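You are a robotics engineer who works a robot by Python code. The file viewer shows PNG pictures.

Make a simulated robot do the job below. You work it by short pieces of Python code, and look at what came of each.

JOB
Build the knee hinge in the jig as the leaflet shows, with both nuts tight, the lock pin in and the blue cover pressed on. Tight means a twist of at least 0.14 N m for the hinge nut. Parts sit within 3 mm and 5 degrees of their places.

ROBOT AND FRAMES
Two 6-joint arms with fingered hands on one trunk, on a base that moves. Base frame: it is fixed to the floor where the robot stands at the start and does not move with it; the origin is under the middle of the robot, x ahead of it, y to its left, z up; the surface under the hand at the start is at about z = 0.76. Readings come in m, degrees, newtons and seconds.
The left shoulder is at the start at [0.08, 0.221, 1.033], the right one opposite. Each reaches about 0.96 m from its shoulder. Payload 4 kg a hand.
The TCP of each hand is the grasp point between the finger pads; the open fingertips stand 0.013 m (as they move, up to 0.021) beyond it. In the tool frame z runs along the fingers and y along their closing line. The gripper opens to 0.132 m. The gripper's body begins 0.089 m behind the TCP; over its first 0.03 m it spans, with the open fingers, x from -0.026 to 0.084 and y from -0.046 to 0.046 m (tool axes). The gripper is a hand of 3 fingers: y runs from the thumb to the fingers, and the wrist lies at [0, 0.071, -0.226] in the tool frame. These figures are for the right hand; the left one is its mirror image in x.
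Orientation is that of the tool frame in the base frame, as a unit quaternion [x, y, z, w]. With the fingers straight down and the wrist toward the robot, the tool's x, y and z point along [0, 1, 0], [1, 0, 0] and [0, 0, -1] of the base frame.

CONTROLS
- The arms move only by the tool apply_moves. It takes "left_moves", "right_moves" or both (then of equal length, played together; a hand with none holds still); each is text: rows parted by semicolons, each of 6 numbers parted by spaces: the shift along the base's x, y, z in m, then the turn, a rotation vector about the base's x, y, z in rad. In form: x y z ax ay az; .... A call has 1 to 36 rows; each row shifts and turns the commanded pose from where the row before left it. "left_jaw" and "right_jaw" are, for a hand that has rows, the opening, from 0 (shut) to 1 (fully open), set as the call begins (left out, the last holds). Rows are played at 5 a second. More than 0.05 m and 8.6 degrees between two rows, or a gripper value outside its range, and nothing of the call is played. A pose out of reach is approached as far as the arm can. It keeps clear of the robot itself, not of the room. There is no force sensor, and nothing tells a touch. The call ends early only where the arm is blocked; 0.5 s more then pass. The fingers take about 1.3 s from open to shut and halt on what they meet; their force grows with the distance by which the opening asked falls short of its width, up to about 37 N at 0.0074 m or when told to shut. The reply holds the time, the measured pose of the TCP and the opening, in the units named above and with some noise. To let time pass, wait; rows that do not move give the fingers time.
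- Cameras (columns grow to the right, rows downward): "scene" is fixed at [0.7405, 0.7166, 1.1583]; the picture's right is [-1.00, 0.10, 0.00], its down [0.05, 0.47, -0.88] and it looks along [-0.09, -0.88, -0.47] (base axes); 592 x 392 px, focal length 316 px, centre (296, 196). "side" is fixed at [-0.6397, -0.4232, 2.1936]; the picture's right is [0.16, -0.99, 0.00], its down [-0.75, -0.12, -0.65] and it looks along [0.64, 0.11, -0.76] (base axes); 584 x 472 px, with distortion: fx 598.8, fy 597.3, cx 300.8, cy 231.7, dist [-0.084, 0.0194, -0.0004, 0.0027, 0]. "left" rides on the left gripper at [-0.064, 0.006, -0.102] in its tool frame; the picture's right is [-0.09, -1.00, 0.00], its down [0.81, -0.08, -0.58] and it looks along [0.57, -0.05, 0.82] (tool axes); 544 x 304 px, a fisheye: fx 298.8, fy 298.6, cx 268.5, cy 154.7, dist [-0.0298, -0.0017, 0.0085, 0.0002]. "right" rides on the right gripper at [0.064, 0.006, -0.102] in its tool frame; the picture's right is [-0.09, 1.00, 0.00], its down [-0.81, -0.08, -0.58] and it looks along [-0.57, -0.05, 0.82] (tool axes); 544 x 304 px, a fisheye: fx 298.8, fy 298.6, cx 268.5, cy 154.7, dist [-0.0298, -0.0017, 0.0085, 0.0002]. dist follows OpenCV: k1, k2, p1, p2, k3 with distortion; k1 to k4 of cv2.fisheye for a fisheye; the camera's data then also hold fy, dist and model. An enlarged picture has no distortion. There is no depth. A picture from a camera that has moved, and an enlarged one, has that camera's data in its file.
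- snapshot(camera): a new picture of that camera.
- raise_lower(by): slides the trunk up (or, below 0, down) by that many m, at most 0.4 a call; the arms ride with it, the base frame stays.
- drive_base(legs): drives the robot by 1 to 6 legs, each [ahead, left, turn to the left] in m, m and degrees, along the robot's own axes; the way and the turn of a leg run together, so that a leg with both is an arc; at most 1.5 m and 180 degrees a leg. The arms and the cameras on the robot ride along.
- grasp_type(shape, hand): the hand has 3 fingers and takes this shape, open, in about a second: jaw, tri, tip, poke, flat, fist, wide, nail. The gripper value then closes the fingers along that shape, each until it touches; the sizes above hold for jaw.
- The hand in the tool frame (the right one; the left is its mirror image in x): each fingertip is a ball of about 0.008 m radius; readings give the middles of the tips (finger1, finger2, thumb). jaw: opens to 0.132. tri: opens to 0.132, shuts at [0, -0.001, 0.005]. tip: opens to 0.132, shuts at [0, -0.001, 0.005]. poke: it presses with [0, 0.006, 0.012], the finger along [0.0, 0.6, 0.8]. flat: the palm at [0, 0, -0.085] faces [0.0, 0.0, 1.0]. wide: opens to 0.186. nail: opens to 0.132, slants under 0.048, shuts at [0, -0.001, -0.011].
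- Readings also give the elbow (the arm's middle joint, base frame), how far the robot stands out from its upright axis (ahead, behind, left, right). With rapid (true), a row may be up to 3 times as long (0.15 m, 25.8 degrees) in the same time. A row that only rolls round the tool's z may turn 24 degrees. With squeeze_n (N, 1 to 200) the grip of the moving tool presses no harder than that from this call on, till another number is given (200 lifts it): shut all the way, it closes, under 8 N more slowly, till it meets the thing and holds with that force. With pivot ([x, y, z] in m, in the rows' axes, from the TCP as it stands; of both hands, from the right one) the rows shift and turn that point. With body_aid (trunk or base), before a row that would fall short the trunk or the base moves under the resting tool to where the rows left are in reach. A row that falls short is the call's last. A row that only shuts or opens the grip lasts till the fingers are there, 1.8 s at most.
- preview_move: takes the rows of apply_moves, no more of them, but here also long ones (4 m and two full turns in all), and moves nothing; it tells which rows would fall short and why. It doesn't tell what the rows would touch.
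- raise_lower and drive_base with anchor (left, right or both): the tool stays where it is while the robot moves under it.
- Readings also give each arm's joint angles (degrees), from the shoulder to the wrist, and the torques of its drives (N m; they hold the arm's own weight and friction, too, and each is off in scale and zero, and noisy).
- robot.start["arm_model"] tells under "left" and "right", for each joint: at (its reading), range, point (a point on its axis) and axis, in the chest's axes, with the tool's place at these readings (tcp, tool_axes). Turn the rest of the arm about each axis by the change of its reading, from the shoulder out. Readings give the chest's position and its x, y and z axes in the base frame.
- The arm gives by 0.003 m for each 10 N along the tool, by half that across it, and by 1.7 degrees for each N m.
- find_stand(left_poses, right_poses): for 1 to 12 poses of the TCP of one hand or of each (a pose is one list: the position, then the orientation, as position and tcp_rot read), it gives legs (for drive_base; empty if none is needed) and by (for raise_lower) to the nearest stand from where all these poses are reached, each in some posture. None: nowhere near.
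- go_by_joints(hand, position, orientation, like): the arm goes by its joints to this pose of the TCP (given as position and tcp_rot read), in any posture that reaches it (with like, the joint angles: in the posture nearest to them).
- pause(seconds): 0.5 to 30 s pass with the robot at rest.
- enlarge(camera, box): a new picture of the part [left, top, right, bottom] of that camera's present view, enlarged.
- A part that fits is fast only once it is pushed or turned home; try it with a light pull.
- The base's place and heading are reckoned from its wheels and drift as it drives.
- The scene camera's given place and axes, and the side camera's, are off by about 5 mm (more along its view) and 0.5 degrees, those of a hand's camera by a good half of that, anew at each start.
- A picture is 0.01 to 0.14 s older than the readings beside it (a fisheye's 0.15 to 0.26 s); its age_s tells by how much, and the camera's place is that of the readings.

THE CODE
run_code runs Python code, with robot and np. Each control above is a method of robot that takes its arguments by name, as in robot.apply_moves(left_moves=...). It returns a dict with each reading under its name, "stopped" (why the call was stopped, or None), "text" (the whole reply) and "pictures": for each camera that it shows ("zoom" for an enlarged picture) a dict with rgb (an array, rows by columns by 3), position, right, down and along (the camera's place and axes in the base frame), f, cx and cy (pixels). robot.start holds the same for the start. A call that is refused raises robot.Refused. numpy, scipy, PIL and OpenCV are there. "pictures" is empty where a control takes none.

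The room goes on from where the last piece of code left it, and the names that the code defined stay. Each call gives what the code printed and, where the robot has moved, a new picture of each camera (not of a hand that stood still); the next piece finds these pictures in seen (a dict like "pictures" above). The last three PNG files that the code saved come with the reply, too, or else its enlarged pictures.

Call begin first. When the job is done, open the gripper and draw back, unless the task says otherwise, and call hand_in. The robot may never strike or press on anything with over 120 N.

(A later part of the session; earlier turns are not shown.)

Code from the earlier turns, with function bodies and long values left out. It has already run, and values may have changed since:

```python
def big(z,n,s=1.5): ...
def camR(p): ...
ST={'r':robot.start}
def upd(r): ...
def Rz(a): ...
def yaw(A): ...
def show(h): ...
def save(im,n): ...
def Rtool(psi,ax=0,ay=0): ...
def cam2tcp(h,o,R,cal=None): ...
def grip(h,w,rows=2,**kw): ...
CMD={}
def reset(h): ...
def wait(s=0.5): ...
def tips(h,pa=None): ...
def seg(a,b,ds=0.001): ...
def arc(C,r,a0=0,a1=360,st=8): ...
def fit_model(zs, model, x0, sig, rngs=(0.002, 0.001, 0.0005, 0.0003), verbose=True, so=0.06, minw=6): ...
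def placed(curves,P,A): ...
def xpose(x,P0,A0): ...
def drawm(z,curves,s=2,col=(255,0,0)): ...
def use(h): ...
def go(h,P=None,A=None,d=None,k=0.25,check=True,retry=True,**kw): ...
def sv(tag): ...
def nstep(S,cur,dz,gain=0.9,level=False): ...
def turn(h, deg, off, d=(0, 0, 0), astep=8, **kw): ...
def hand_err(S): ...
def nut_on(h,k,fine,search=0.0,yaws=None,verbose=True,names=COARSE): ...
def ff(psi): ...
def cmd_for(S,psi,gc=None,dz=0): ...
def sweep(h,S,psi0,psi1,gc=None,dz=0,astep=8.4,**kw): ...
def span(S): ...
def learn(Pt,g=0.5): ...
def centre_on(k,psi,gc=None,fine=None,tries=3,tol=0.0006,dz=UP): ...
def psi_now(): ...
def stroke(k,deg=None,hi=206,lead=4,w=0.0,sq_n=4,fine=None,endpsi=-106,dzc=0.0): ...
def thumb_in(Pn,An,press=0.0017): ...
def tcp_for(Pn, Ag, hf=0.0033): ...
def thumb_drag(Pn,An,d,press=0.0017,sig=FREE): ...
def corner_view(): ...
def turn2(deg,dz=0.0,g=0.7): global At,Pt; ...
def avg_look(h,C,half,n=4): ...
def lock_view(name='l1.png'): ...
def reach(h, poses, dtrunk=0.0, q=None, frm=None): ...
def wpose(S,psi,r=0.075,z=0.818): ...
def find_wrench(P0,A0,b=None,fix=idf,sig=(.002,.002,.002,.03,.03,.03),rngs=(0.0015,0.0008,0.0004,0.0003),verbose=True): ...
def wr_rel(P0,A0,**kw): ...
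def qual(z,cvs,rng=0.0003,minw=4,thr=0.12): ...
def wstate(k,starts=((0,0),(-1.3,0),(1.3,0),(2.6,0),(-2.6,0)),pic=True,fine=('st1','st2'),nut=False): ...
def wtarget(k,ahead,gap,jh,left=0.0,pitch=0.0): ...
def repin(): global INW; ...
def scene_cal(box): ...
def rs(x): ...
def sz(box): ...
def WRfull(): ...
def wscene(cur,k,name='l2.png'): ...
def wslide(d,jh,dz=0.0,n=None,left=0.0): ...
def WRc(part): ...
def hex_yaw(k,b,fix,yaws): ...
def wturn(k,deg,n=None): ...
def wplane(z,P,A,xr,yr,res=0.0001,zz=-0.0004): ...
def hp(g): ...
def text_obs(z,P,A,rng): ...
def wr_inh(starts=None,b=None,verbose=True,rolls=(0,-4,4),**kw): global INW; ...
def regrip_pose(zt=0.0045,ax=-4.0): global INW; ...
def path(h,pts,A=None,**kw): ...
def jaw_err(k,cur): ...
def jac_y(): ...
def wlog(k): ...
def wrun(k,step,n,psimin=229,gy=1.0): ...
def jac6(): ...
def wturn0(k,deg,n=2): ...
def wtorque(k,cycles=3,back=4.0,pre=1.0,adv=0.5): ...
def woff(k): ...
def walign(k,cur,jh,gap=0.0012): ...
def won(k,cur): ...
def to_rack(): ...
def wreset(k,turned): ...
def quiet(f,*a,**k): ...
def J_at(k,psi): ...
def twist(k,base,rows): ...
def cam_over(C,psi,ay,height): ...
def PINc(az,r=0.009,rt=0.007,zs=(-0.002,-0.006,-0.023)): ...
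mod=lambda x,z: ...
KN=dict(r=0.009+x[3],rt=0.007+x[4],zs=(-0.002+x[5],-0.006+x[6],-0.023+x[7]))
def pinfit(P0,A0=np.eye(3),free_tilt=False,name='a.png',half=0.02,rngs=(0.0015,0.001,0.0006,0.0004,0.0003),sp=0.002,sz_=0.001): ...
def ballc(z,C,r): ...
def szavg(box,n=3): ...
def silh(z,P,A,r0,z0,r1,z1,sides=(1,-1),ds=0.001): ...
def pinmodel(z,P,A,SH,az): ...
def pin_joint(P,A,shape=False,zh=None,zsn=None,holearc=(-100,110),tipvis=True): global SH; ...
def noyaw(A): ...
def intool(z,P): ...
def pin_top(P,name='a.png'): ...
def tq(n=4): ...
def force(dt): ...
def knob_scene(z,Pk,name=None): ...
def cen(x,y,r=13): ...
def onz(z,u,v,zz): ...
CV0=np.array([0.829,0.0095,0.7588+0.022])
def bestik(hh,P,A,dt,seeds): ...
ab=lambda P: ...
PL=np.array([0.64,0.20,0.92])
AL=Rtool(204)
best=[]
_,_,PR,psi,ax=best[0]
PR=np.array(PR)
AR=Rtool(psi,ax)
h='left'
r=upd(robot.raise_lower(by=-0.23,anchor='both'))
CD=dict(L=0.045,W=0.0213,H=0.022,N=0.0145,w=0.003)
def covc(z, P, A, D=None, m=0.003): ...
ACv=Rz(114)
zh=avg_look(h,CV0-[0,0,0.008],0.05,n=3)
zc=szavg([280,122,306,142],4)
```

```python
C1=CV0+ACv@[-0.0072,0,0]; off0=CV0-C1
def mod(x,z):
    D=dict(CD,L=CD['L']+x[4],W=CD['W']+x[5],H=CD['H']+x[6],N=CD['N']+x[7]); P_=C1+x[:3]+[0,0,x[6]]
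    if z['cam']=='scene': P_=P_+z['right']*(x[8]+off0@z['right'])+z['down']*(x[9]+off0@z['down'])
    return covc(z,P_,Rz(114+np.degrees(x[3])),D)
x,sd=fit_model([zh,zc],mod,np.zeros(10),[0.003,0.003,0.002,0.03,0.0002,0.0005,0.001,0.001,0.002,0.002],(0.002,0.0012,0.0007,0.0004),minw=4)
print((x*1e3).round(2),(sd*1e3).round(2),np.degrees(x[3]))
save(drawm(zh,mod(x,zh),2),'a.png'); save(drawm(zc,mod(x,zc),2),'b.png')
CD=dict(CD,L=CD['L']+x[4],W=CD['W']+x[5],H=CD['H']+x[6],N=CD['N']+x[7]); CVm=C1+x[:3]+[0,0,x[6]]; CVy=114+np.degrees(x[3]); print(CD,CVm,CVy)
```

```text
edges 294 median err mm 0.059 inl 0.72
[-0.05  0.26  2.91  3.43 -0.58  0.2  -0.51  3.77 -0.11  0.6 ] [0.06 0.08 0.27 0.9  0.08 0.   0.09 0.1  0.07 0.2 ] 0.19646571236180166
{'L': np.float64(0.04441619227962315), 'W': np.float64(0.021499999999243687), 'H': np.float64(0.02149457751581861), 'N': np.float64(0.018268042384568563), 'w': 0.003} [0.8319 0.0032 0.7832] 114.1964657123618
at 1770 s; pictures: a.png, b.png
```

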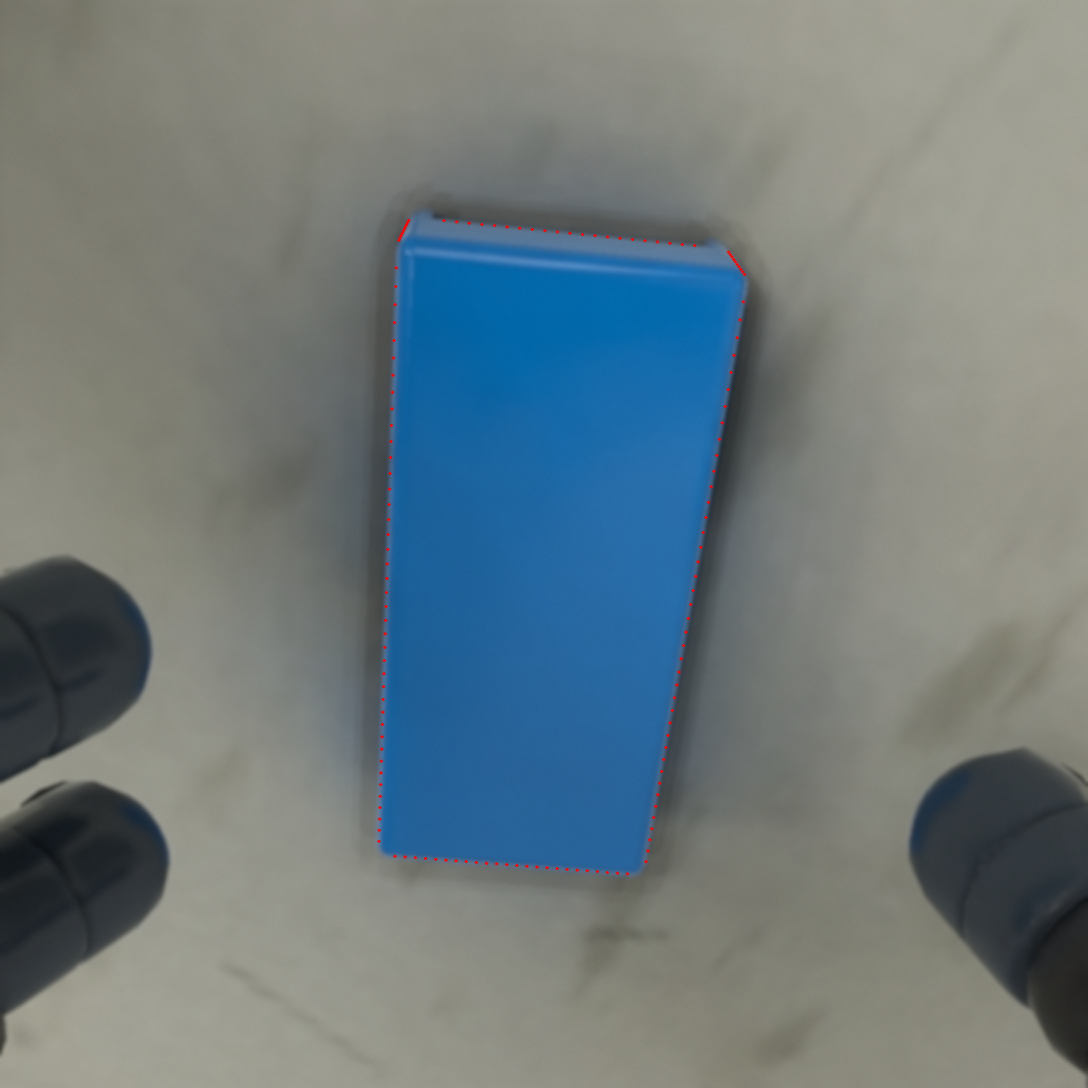

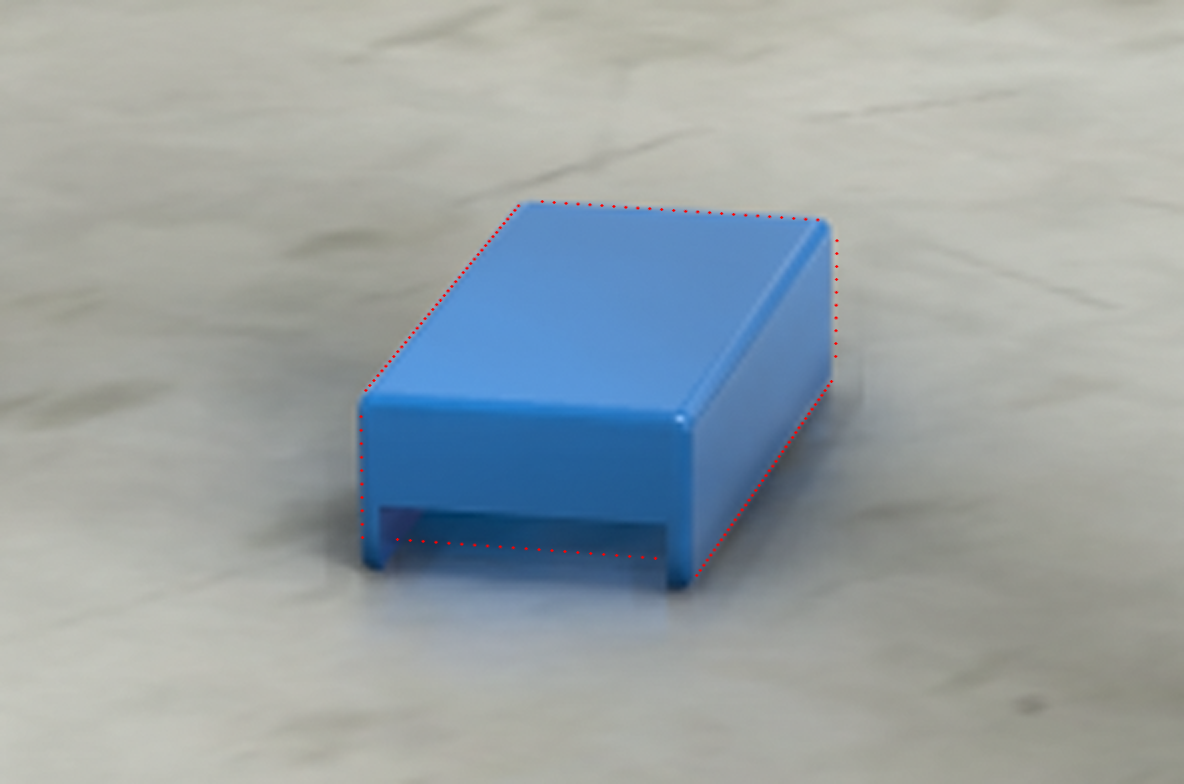

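```python
def segn(a,b,n):
    a,b=np.array(a,float),np.array(b,float); t=np.linspace(0,1,n)[:,None]; return a+(b-a)*t,np.tile((b-a)/np.linalg.norm(b-a),(n,1))
def covc(z,P,A,D=None,m=0.003,ref=None,gap=None):
    D=D or CD; L,W,H,N,w=[D[k] for k in('L','W','H','N','w')]; Pr,Ar=ref or (P,A); d=Ar.T@(z['position']-Pr); cv=[]; f=0.0004
    sx=np.sign(d[0])*(abs(d[0])>0.045); sy=np.sign(d[1])*(abs(d[1])>0.021)
    spans=[(-L+m,L-m,40)] if gap is None else [(-L+m,gap[0],12),(gap[1],L-m,12)]
    for s in(1,-1):
        for x0,x1,n in spans: cv.append(segn((x0,s*(W-f),-f if s!=sy else -H+f),(x1,s*(W-f),-f if s!=sy else -H+f),n))
        if s!=sx: cv.append(segn((s*(L-f),-W+m,-f),(s*(L-f),W-m,-f),22))
        else: cv.append(segn((s*L,-W+w+0.002,-N),(s*L,W-w-0.002,-N),20))
    for a in(1,-1):
        for b in(1,-1):
            if (a==sx)!=(b==sy): cv.append(segn((a*(L-f),b*(W-f),-0.003),(a*(L-f),b*(W-f),-H+0.003),10))
    return placed(cv,P,A)
CD=dict(L=0.045,W=0.0212,H=0.022,N=0.0135,w=0.003); C1=CVm-[0,0,0.001]
def mod(x,z):
    D=dict(CD,L=CD['L']+x[4],W=CD['W']+x[5],H=CD['H']+x[6],N=CD['N']+x[7]); P_=C1+x[:3]
    if z['cam']=='scene': P_=P_+z['right']*(x[8]+(CV0-C1)@z['right'])+z['down']*(x[9]+(CV0-C1)@z['down'])
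    return covc(z,P_,Rz(114+np.degrees(x[3])),D,ref=(C1,ACv))
x,sd=fit_model([zh,zc],mod,np.zeros(10),[0.003,0.003,0.002,0.03,0.0002,0.0005,0.001,0.001,0.002,0.002],(0.0012,0.0007,0.0004),minw=4)
print((x*1e3).round(2),(sd*1e3).round(2),np.degrees(x[3]))
save(drawm(zh,mod(x,zh),2),'a.png'); save(drawm(zc,mod(x,zc),2),'b.png')
CD=dict(CD,L=CD['L']+x[4],W=CD['W']+x[5],H=CD['H']+x[6],N=CD['N']+x[7]); CVm=C1+x[:3]; CVy=114+np.degrees(x[3]); print(CD,CVm,CVy)
```

```text
edges 284 median err mm 0.058 inl 0.77
[-0.03  0.07  0.37  3.2  -0.11  0.43 -0.95  0.26 -0.1  -1.06] [0.12 0.2  0.55 0.89 0.15 0.07 0.22 0.11 0.07 0.45] 0.1832804385856782
{'L': np.float64(0.04489369885229956), 'W': np.float64(0.021633118583560276), 'H': np.float64(0.02105429419651502), 'N': np.float64(0.013755800491552178), 'w': 0.003} [0.8318 0.0033 0.7826] 114.18328043858568
at 1770 s; pictures: a.png, b.png
```

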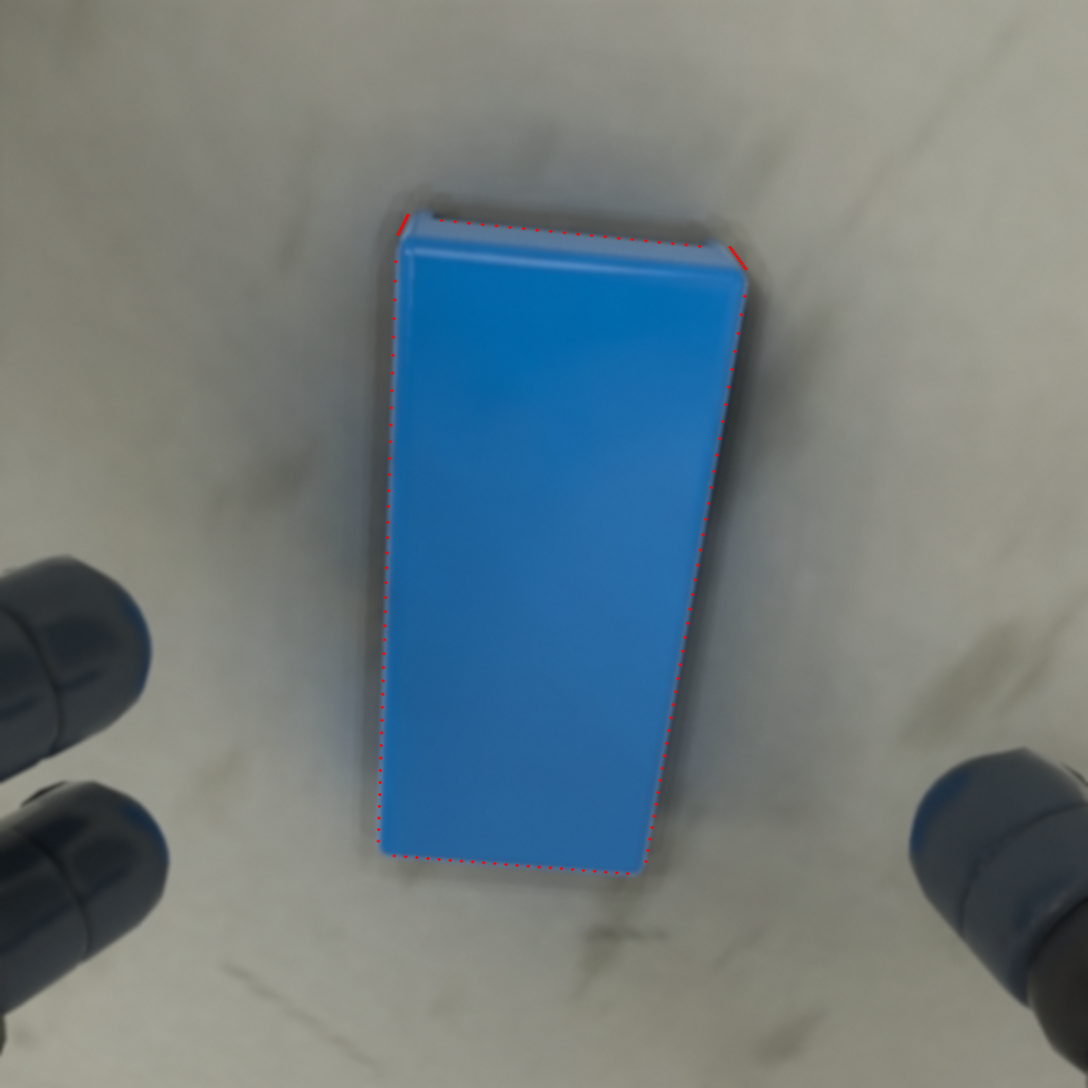

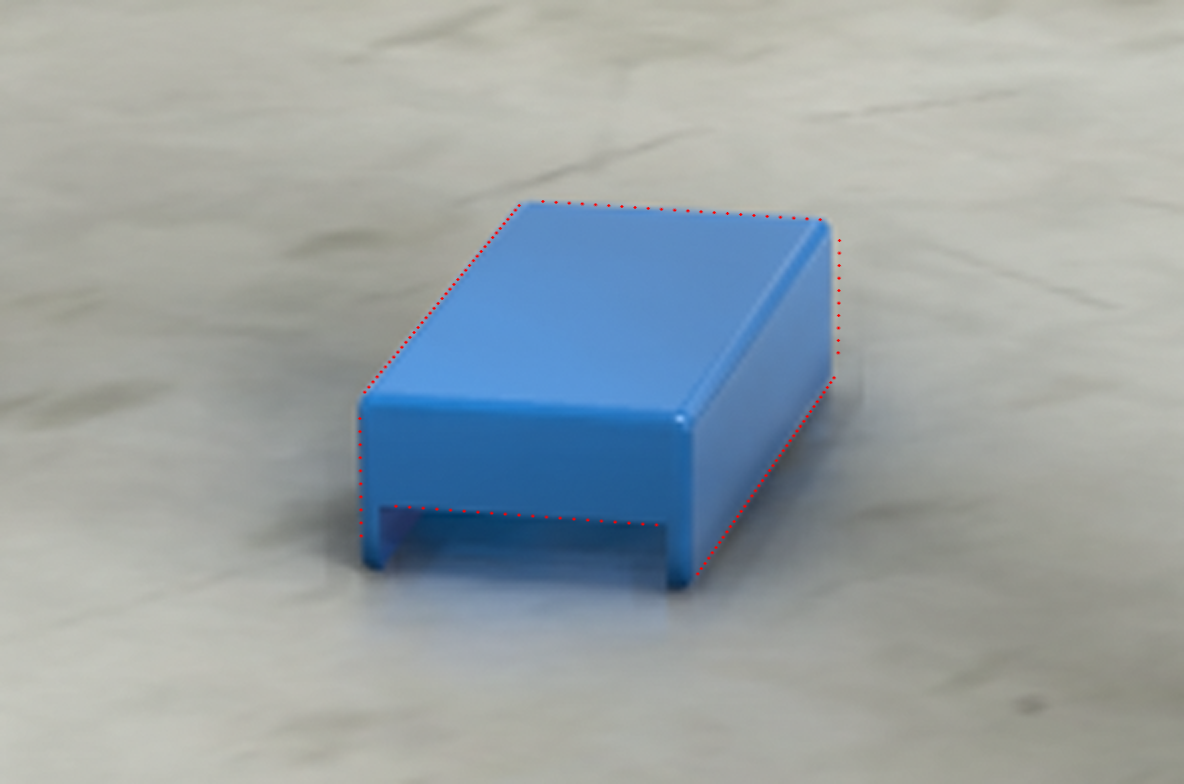

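```python
CD=dict(L=0.045,W=0.0215,H=0.022,N=0.0136,w=0.003)
Ag=Rtool(CVy+90,-1.2); Pg=CVm-[0,0,0.0078]-Ag@[0,-0.0005,0.0045]
go(h,Pg+[0,0,0.03],Ag,jaw=0.056/0.132); path(h,[(Pg+[0,0,0.002],6)]); wait(0.5); show(h); print(tips(h))
def covfit(P,A,tilt=False,name='a.png',rngs=(0.002,0.0012,0.0007,0.0004),gap=(-0.032,0.012),sz_=0.001,fix=None,b=None):
    z=avg_look(h,P-A[:,2]*0.008,0.05,n=3); z['rgb']=z['rgb'].astype(np.uint8)
    if fix: z=fix(z)
    mod=lambda x,z:covc(z,*xpose(x,P,A),ref=(P,A),gap=gap)
    st=0.05 if tilt else 0.002
    x,sd=fit_model([z],mod,np.zeros(6),[0.002,0.002,sz_,st,st,0.03],rngs,minw=4)
    print('fit',(x[:3]*1e3).round(2),np.degrees(x[3:]).round(2),'sd',(sd[:3]*1e3).round(2),np.degrees(sd[3:]).round(2))
    save(drawm(z,mod(x,z),2),name); P,A=xpose(x,P,A); Pt,At=cam2tcp(h,z['position'],camR(z)); rel_=(At.T@(P-Pt),At.T@A)
    print('in tool',(rel_[0]*1e3).round(2),'x',rel_[1][:,0].round(4),'z',rel_[1][:,2].round(4))
    return P,A,rel_
P,A,rel_=covfit(CVm,Rz(CVy)); big(szavg([278,118,308,142]),'b.png',2)
```

```text
left P [0.8305 0.0028 0.7804] psi 204.07 z-axis [-0.021  -0.0117 -0.9997] w 0.0548 q [-31.0, 48.7, 0.0, 31.7, -35.6, -60.7, -113.1] t 1774.4
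[[ 0.7926 -0.0012  0.7765]
 [ 0.8024 -0.0225  0.7757]
 [ 0.8636  0.0183  0.7753]]
edges 110 median err mm 0.046 inl 0.69
fit [0.98 0.49 0.82] [-0.03 -0.02 -0.23] sd [0.05 0.04 0.1 ] [0.1  0.1  0.06]
in tool [ 0.17 -0.74 -2.31] x [-1.     -0.0028  0.0019] z [-0.0019  0.0236 -0.9997]
at 1774 s; pictures: scene, left, side, a.png, b.png
```

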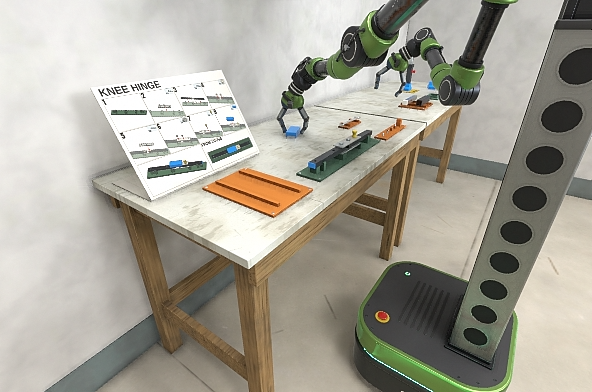

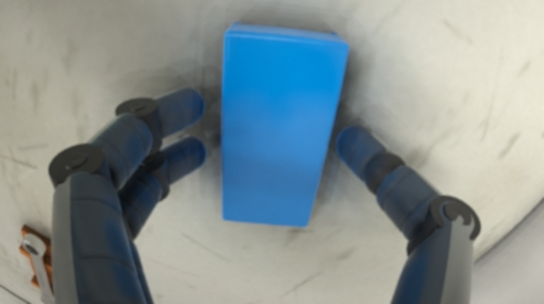

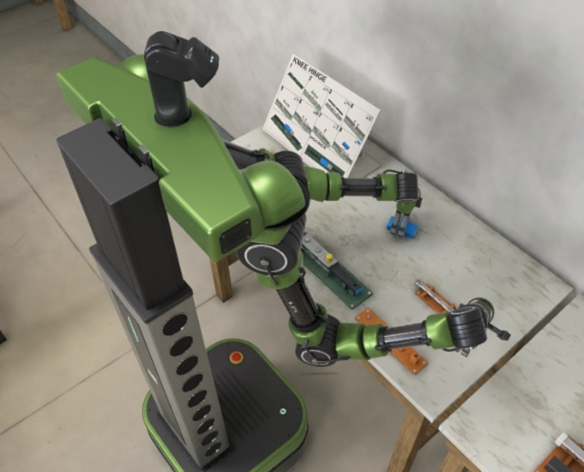

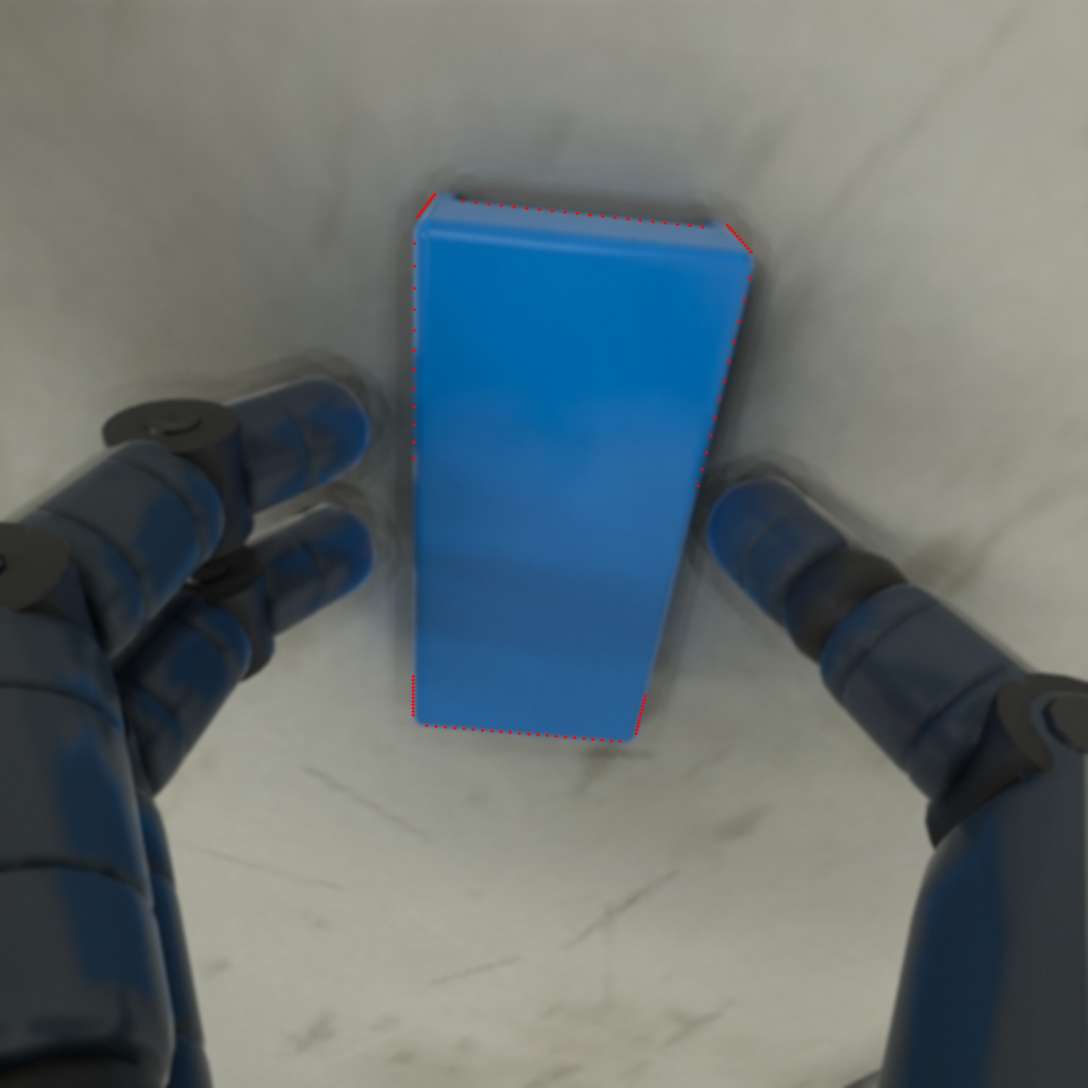

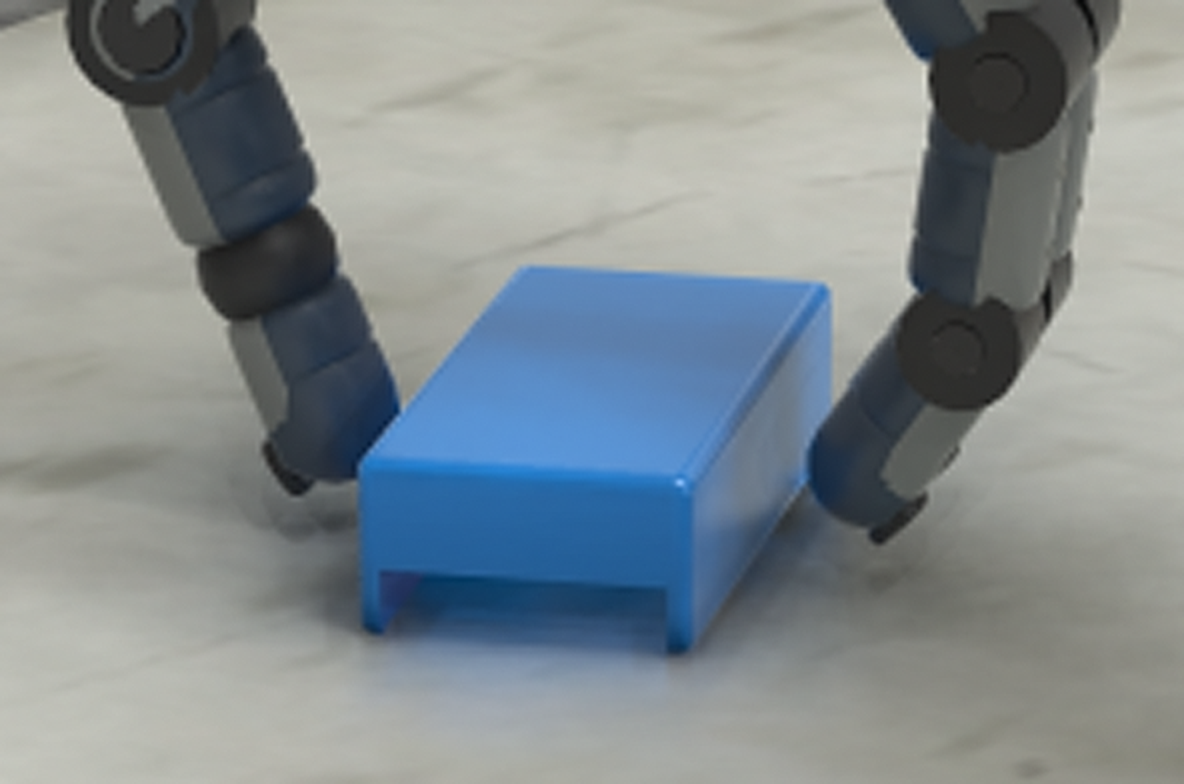

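```python
path(h,[(Pg+[0,0,0.0005],2)])
grip(h,0.030,rows=5,squeeze_n=8); wait(0.7); show(h); print(np.array(ST['r'][h+'_fingertips'])*1e3)
path(h,[(Pg+[0,0,0.012],5)]); wait(0.5); show(h); print(np.array(ST['r'][h+'_fingertips'])*1e3)
P,A,rel_=covfit(P+[0,0,0.0115],A,tilt=True,gap=(-0.025,0.02)); big(szavg([278,116,308,142]),'b.png',2)
```

```text
left P [0.8319 0.0022 0.7793] psi 204.07 z-axis [-0.021  -0.0117 -0.9997] w 0.04 q [-31.0, 49.1, 0.0, 30.8, -35.8, -60.3, -112.7] t 1777.1
[[-12.1  27.8   4.6]
 [ 12.   27.8   4.7]
 [ -0.7 -27.6   4.1]]
left P [0.8306 0.004  0.7909] psi 204.07 z-axis [-0.021  -0.0117 -0.9997] w 0.04 q [-31.0, 47.6, 0.0, 35.6, -34.8, -63.0, -114.9] t 1779.0
[[-12.1  27.8   4.6]
 [ 12.   27.8   4.7]
 [ -0.7 -27.6   4.1]]
edges 110 median err mm 0.046 inl 0.71
fit [-0.97 -0.57 -0.08] [-0.35 -0.59  0.42] sd [0.05 0.05 0.12] [0.18 0.26 0.06]
in tool [-0.66  0.72 -3.9 ] x [-0.9999  0.0031  0.0102] z [-0.0101  0.0328 -0.9994]
at 1779 s; pictures: scene, left, side, a.png, b.png
```

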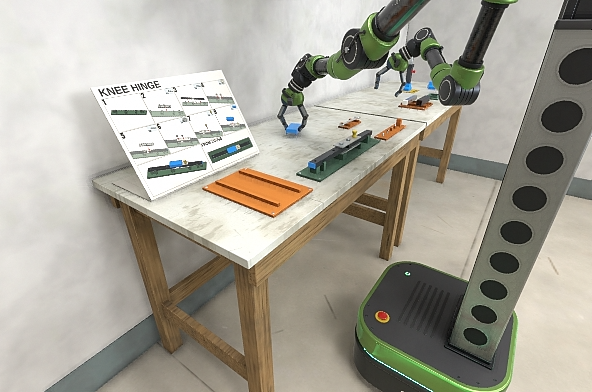

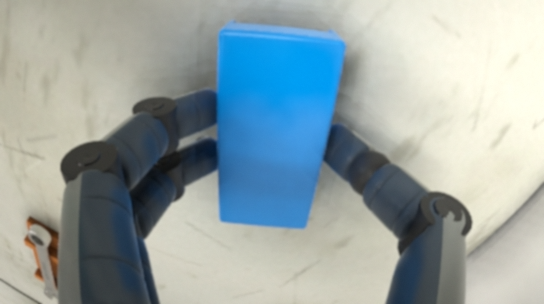

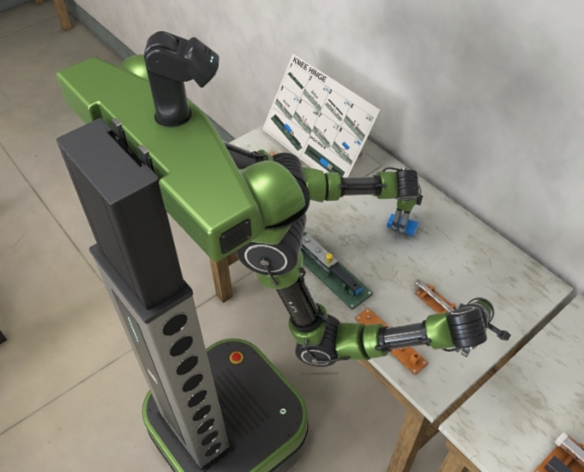

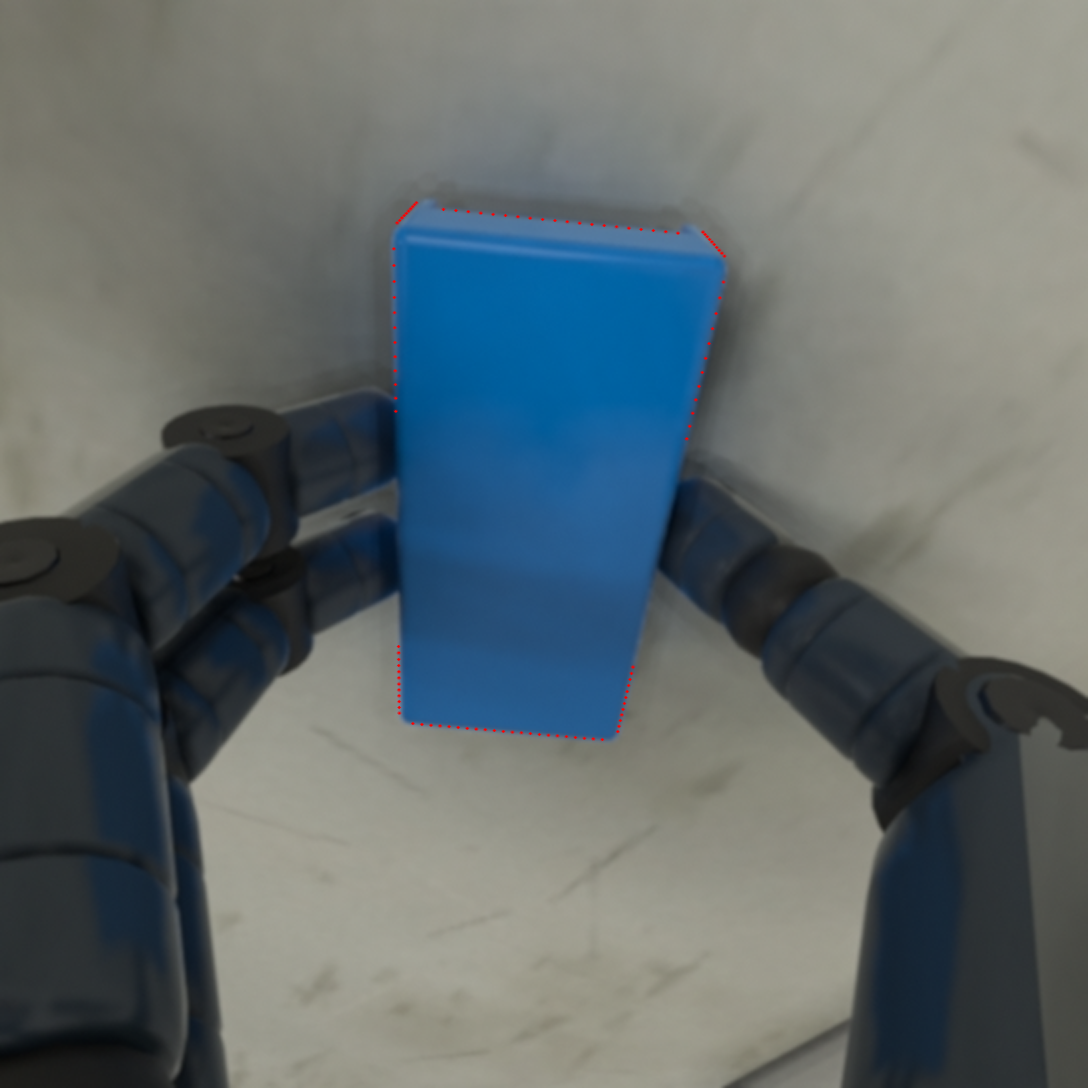

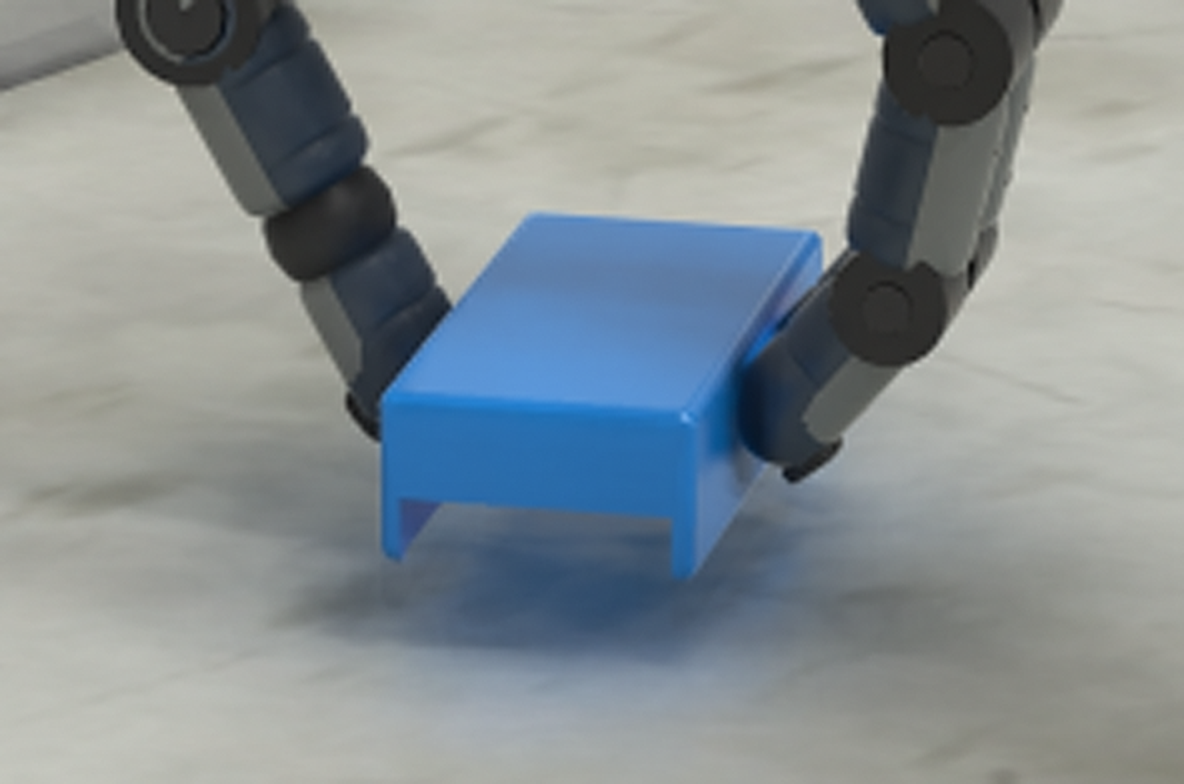

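```python
REL=rel_
CJ=np.array([0.5456,0.0999,0.8092+0.0136]); AJ=Rz(90.6)
def hand_at(P,A): 
    At=A@REL[1].T; return P-At@REL[0],At
go(h,np.r_[CMD[h][0][:2],0.862],CMD[h][1])
Pt,At=hand_at(CJ+[0,0,0.04],AJ); print(Pt,yaw(At)); go(h,Pt,At)
Pt,At=hand_at(CJ+[0,0,0.020],AJ); go(h,Pt,At); wait(0.5); show(h)
P,A,rel_=covfit(CJ+[0,0,0.020],AJ,tilt=True,gap=(-0.025,0.02),rngs=(0.003,0.002,0.0012,0.0007,0.0004)); big(szavg([318,122,362,156]),'b.png',2)
```

```text
[0.5462 0.0993 0.8589] 180.42288081010574
left P [0.5474 0.0972 0.838 ] psi 180.45 z-axis [-0.0361  0.0075 -0.9993] w 0.039 q [-38.2, -4.0, 0.0, 120.8, -22.5, -85.7, -146.6] t 1785.3
edges 85 median err mm 0.109 inl 0.52
fit [-0.35 -0.9   0.75] [ 0.39  1.17 -0.37] sd [0.19 0.08 0.76] [0.94 0.44 0.21]
in tool [-1.75  4.57 -5.83] x [-1.     -0.0057 -0.0009] z [ 0.0008  0.0171 -0.9999]
at 1785 s; pictures: scene, left, side, a.png, b.png
```

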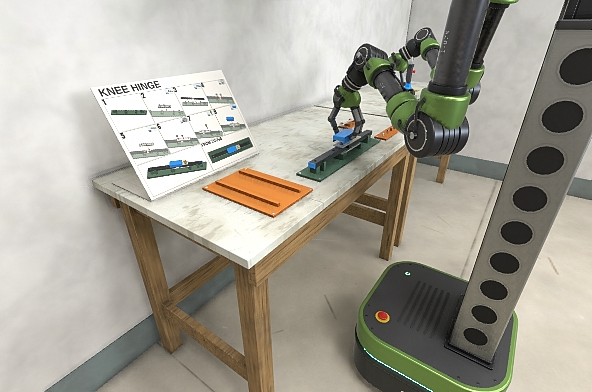

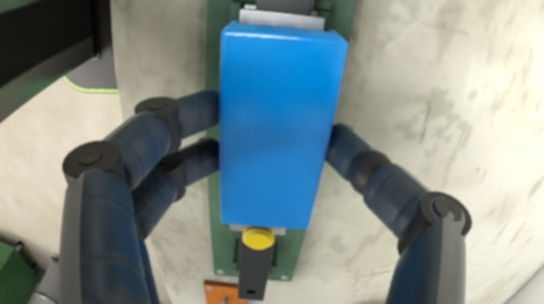

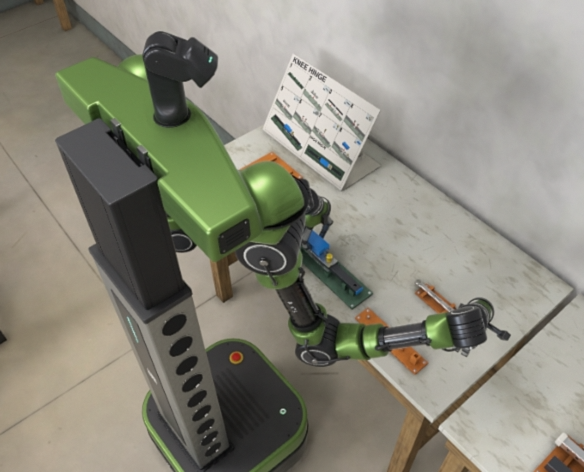

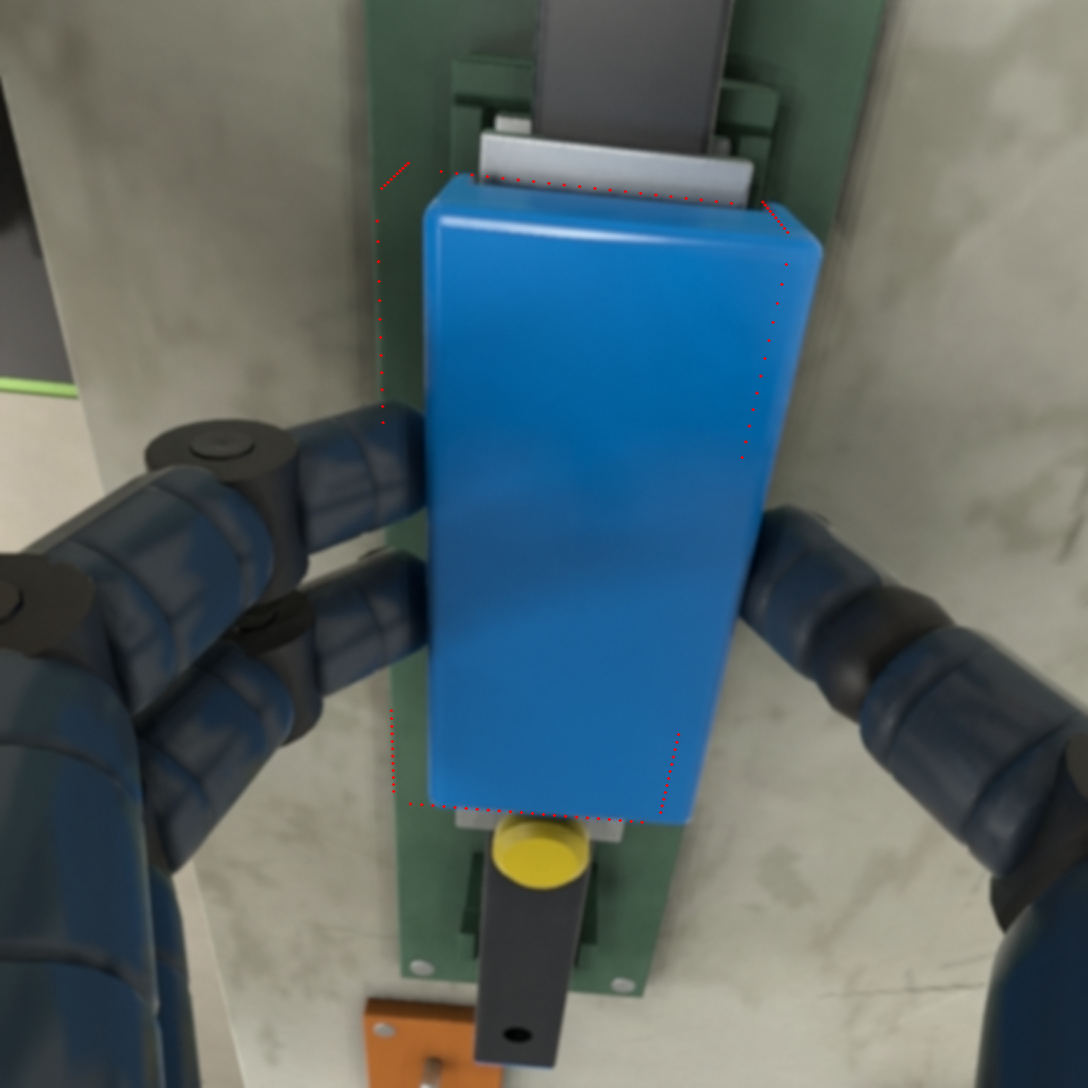

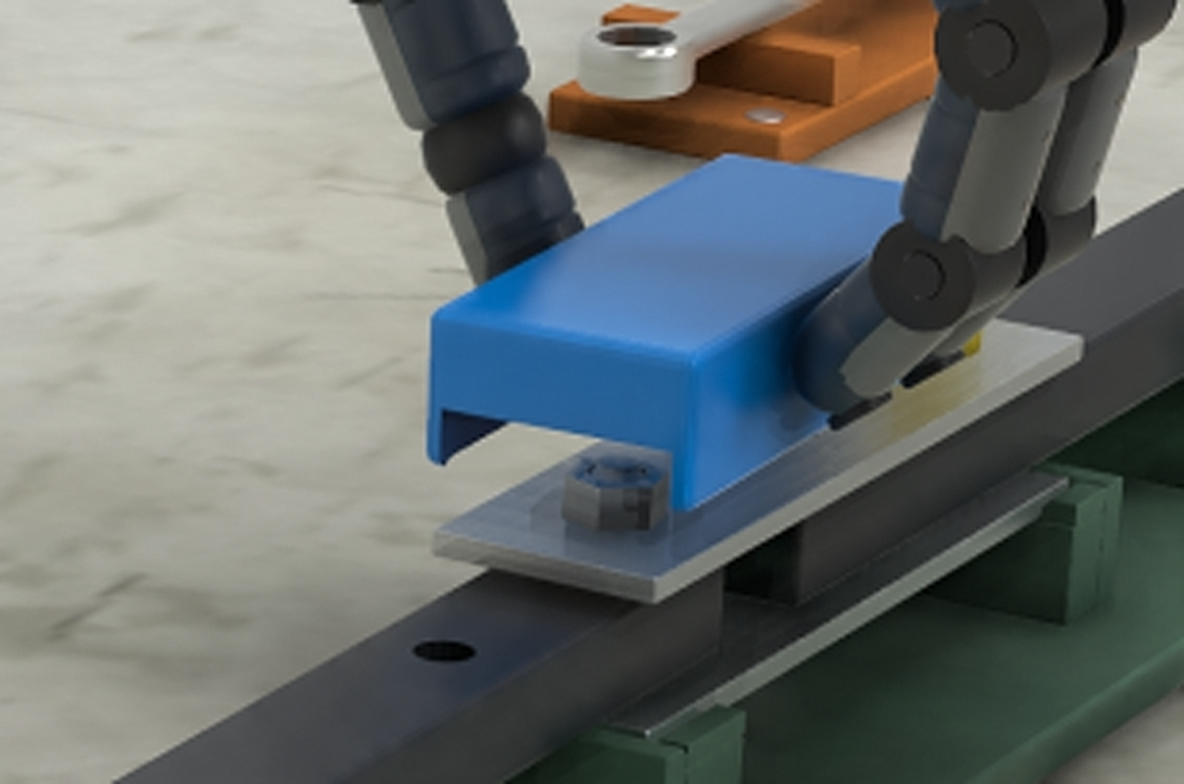

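```python
PD=dict(a1=0.046,a2=-0.090,w=0.018,t=0.003)
PO=np.array([CJ[0],CJ[1],0.8092])
def platec(z,D,vis=0.039,left=True):
    a1,a2,w,t=[D[k] for k in('a1','a2','w','t')]; cv=[]
    if z['cam']=='scene':
        cv+=[segn((-0.07,w,-t),(a1-0.002,w,-t),40),segn((a1,-w+0.010,-t),(a1,w-0.002,-t),12),segn((a1,-w,-0.0005),(a1,-w,-t+0.0005),4),segn((a2,w,-0.0005),(a2,w,-t+0.0005),4),segn((a2,w-0.008,0),(a2,w-0.001,0),5)]
        if left: cv+=[segn((a1-0.02,-w,0),(a1-0.002,-w,0),12)]
    else:
        if left: cv+=[segn((a1,-w+0.001,0),(a1,-w+0.004,0),4),segn((a1,-0.011,0),(a1,0.011,0),16),segn((a1,w-0.004,0),(a1,w-0.001,0),4)]+[segn((vis,s*w,0),(a1-0.001,s*w,0),8) for s in(1,-1)]
        cv+=[segn((a2+0.001,s*w,0),(a2+0.006,s*w,0),6) for s in(1,-1)]+[segn((a2,s*0.013,0),(a2,s*(w-0.001),0),4) for s in(1,-1)]
        cv+=[arc((-0.0721,0,0.0221),KN['rt'],90,270,12)]
    return placed(cv,PO,AJ)
def grab(P):
    zh=avg_look(h,P-[0,0,0.012],0.05,n=4); zh['rgb']=zh['rgb'].astype(np.uint8); return zh,szavg([324,126,364,154],4)
zh,zsn=grab(CJ+[0,0,0.02]); Pt,At=cam2tcp(h,zh['position'],camR(zh)); P,A=Pt+At@REL[0],At@REL[1]; print(P,np.degrees(A[:2,2]))
def covs(z,P,A,ref):
    cv=covc(z,P,A,ref=ref,gap=(-0.025,0.02))
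    if z['cam']=='scene': cv=[cv[i] for i in(1,2,3,4,5,6)]
    return cv
for zz,n in((zh,'a.png'),(zsn,'b.png')): save(drawm(zz,covs(zz,P,A,(P,A))+platec(zz,PD),2),n)
print([ (c[0][0]*1e3).round(0) for c in covc(zsn,np.zeros(3),np.eye(3),ref=(P,A),gap=(-0.025,0.02))])
```

```text
[0.549  0.098  0.8415] [0.2704 0.2211]
[array([-42.,  21., -22.]), array([ 20.,  21., -22.]), array([ 45., -16., -14.]), array([-42., -21.,  -0.]), array([ 20., -21.,  -0.]), array([-45., -18.,  -0.]), array([ 45., -21.,  -3.]), array([-45.,  21.,  -3.])]
at 1785 s; pictures: a.png, b.png
```

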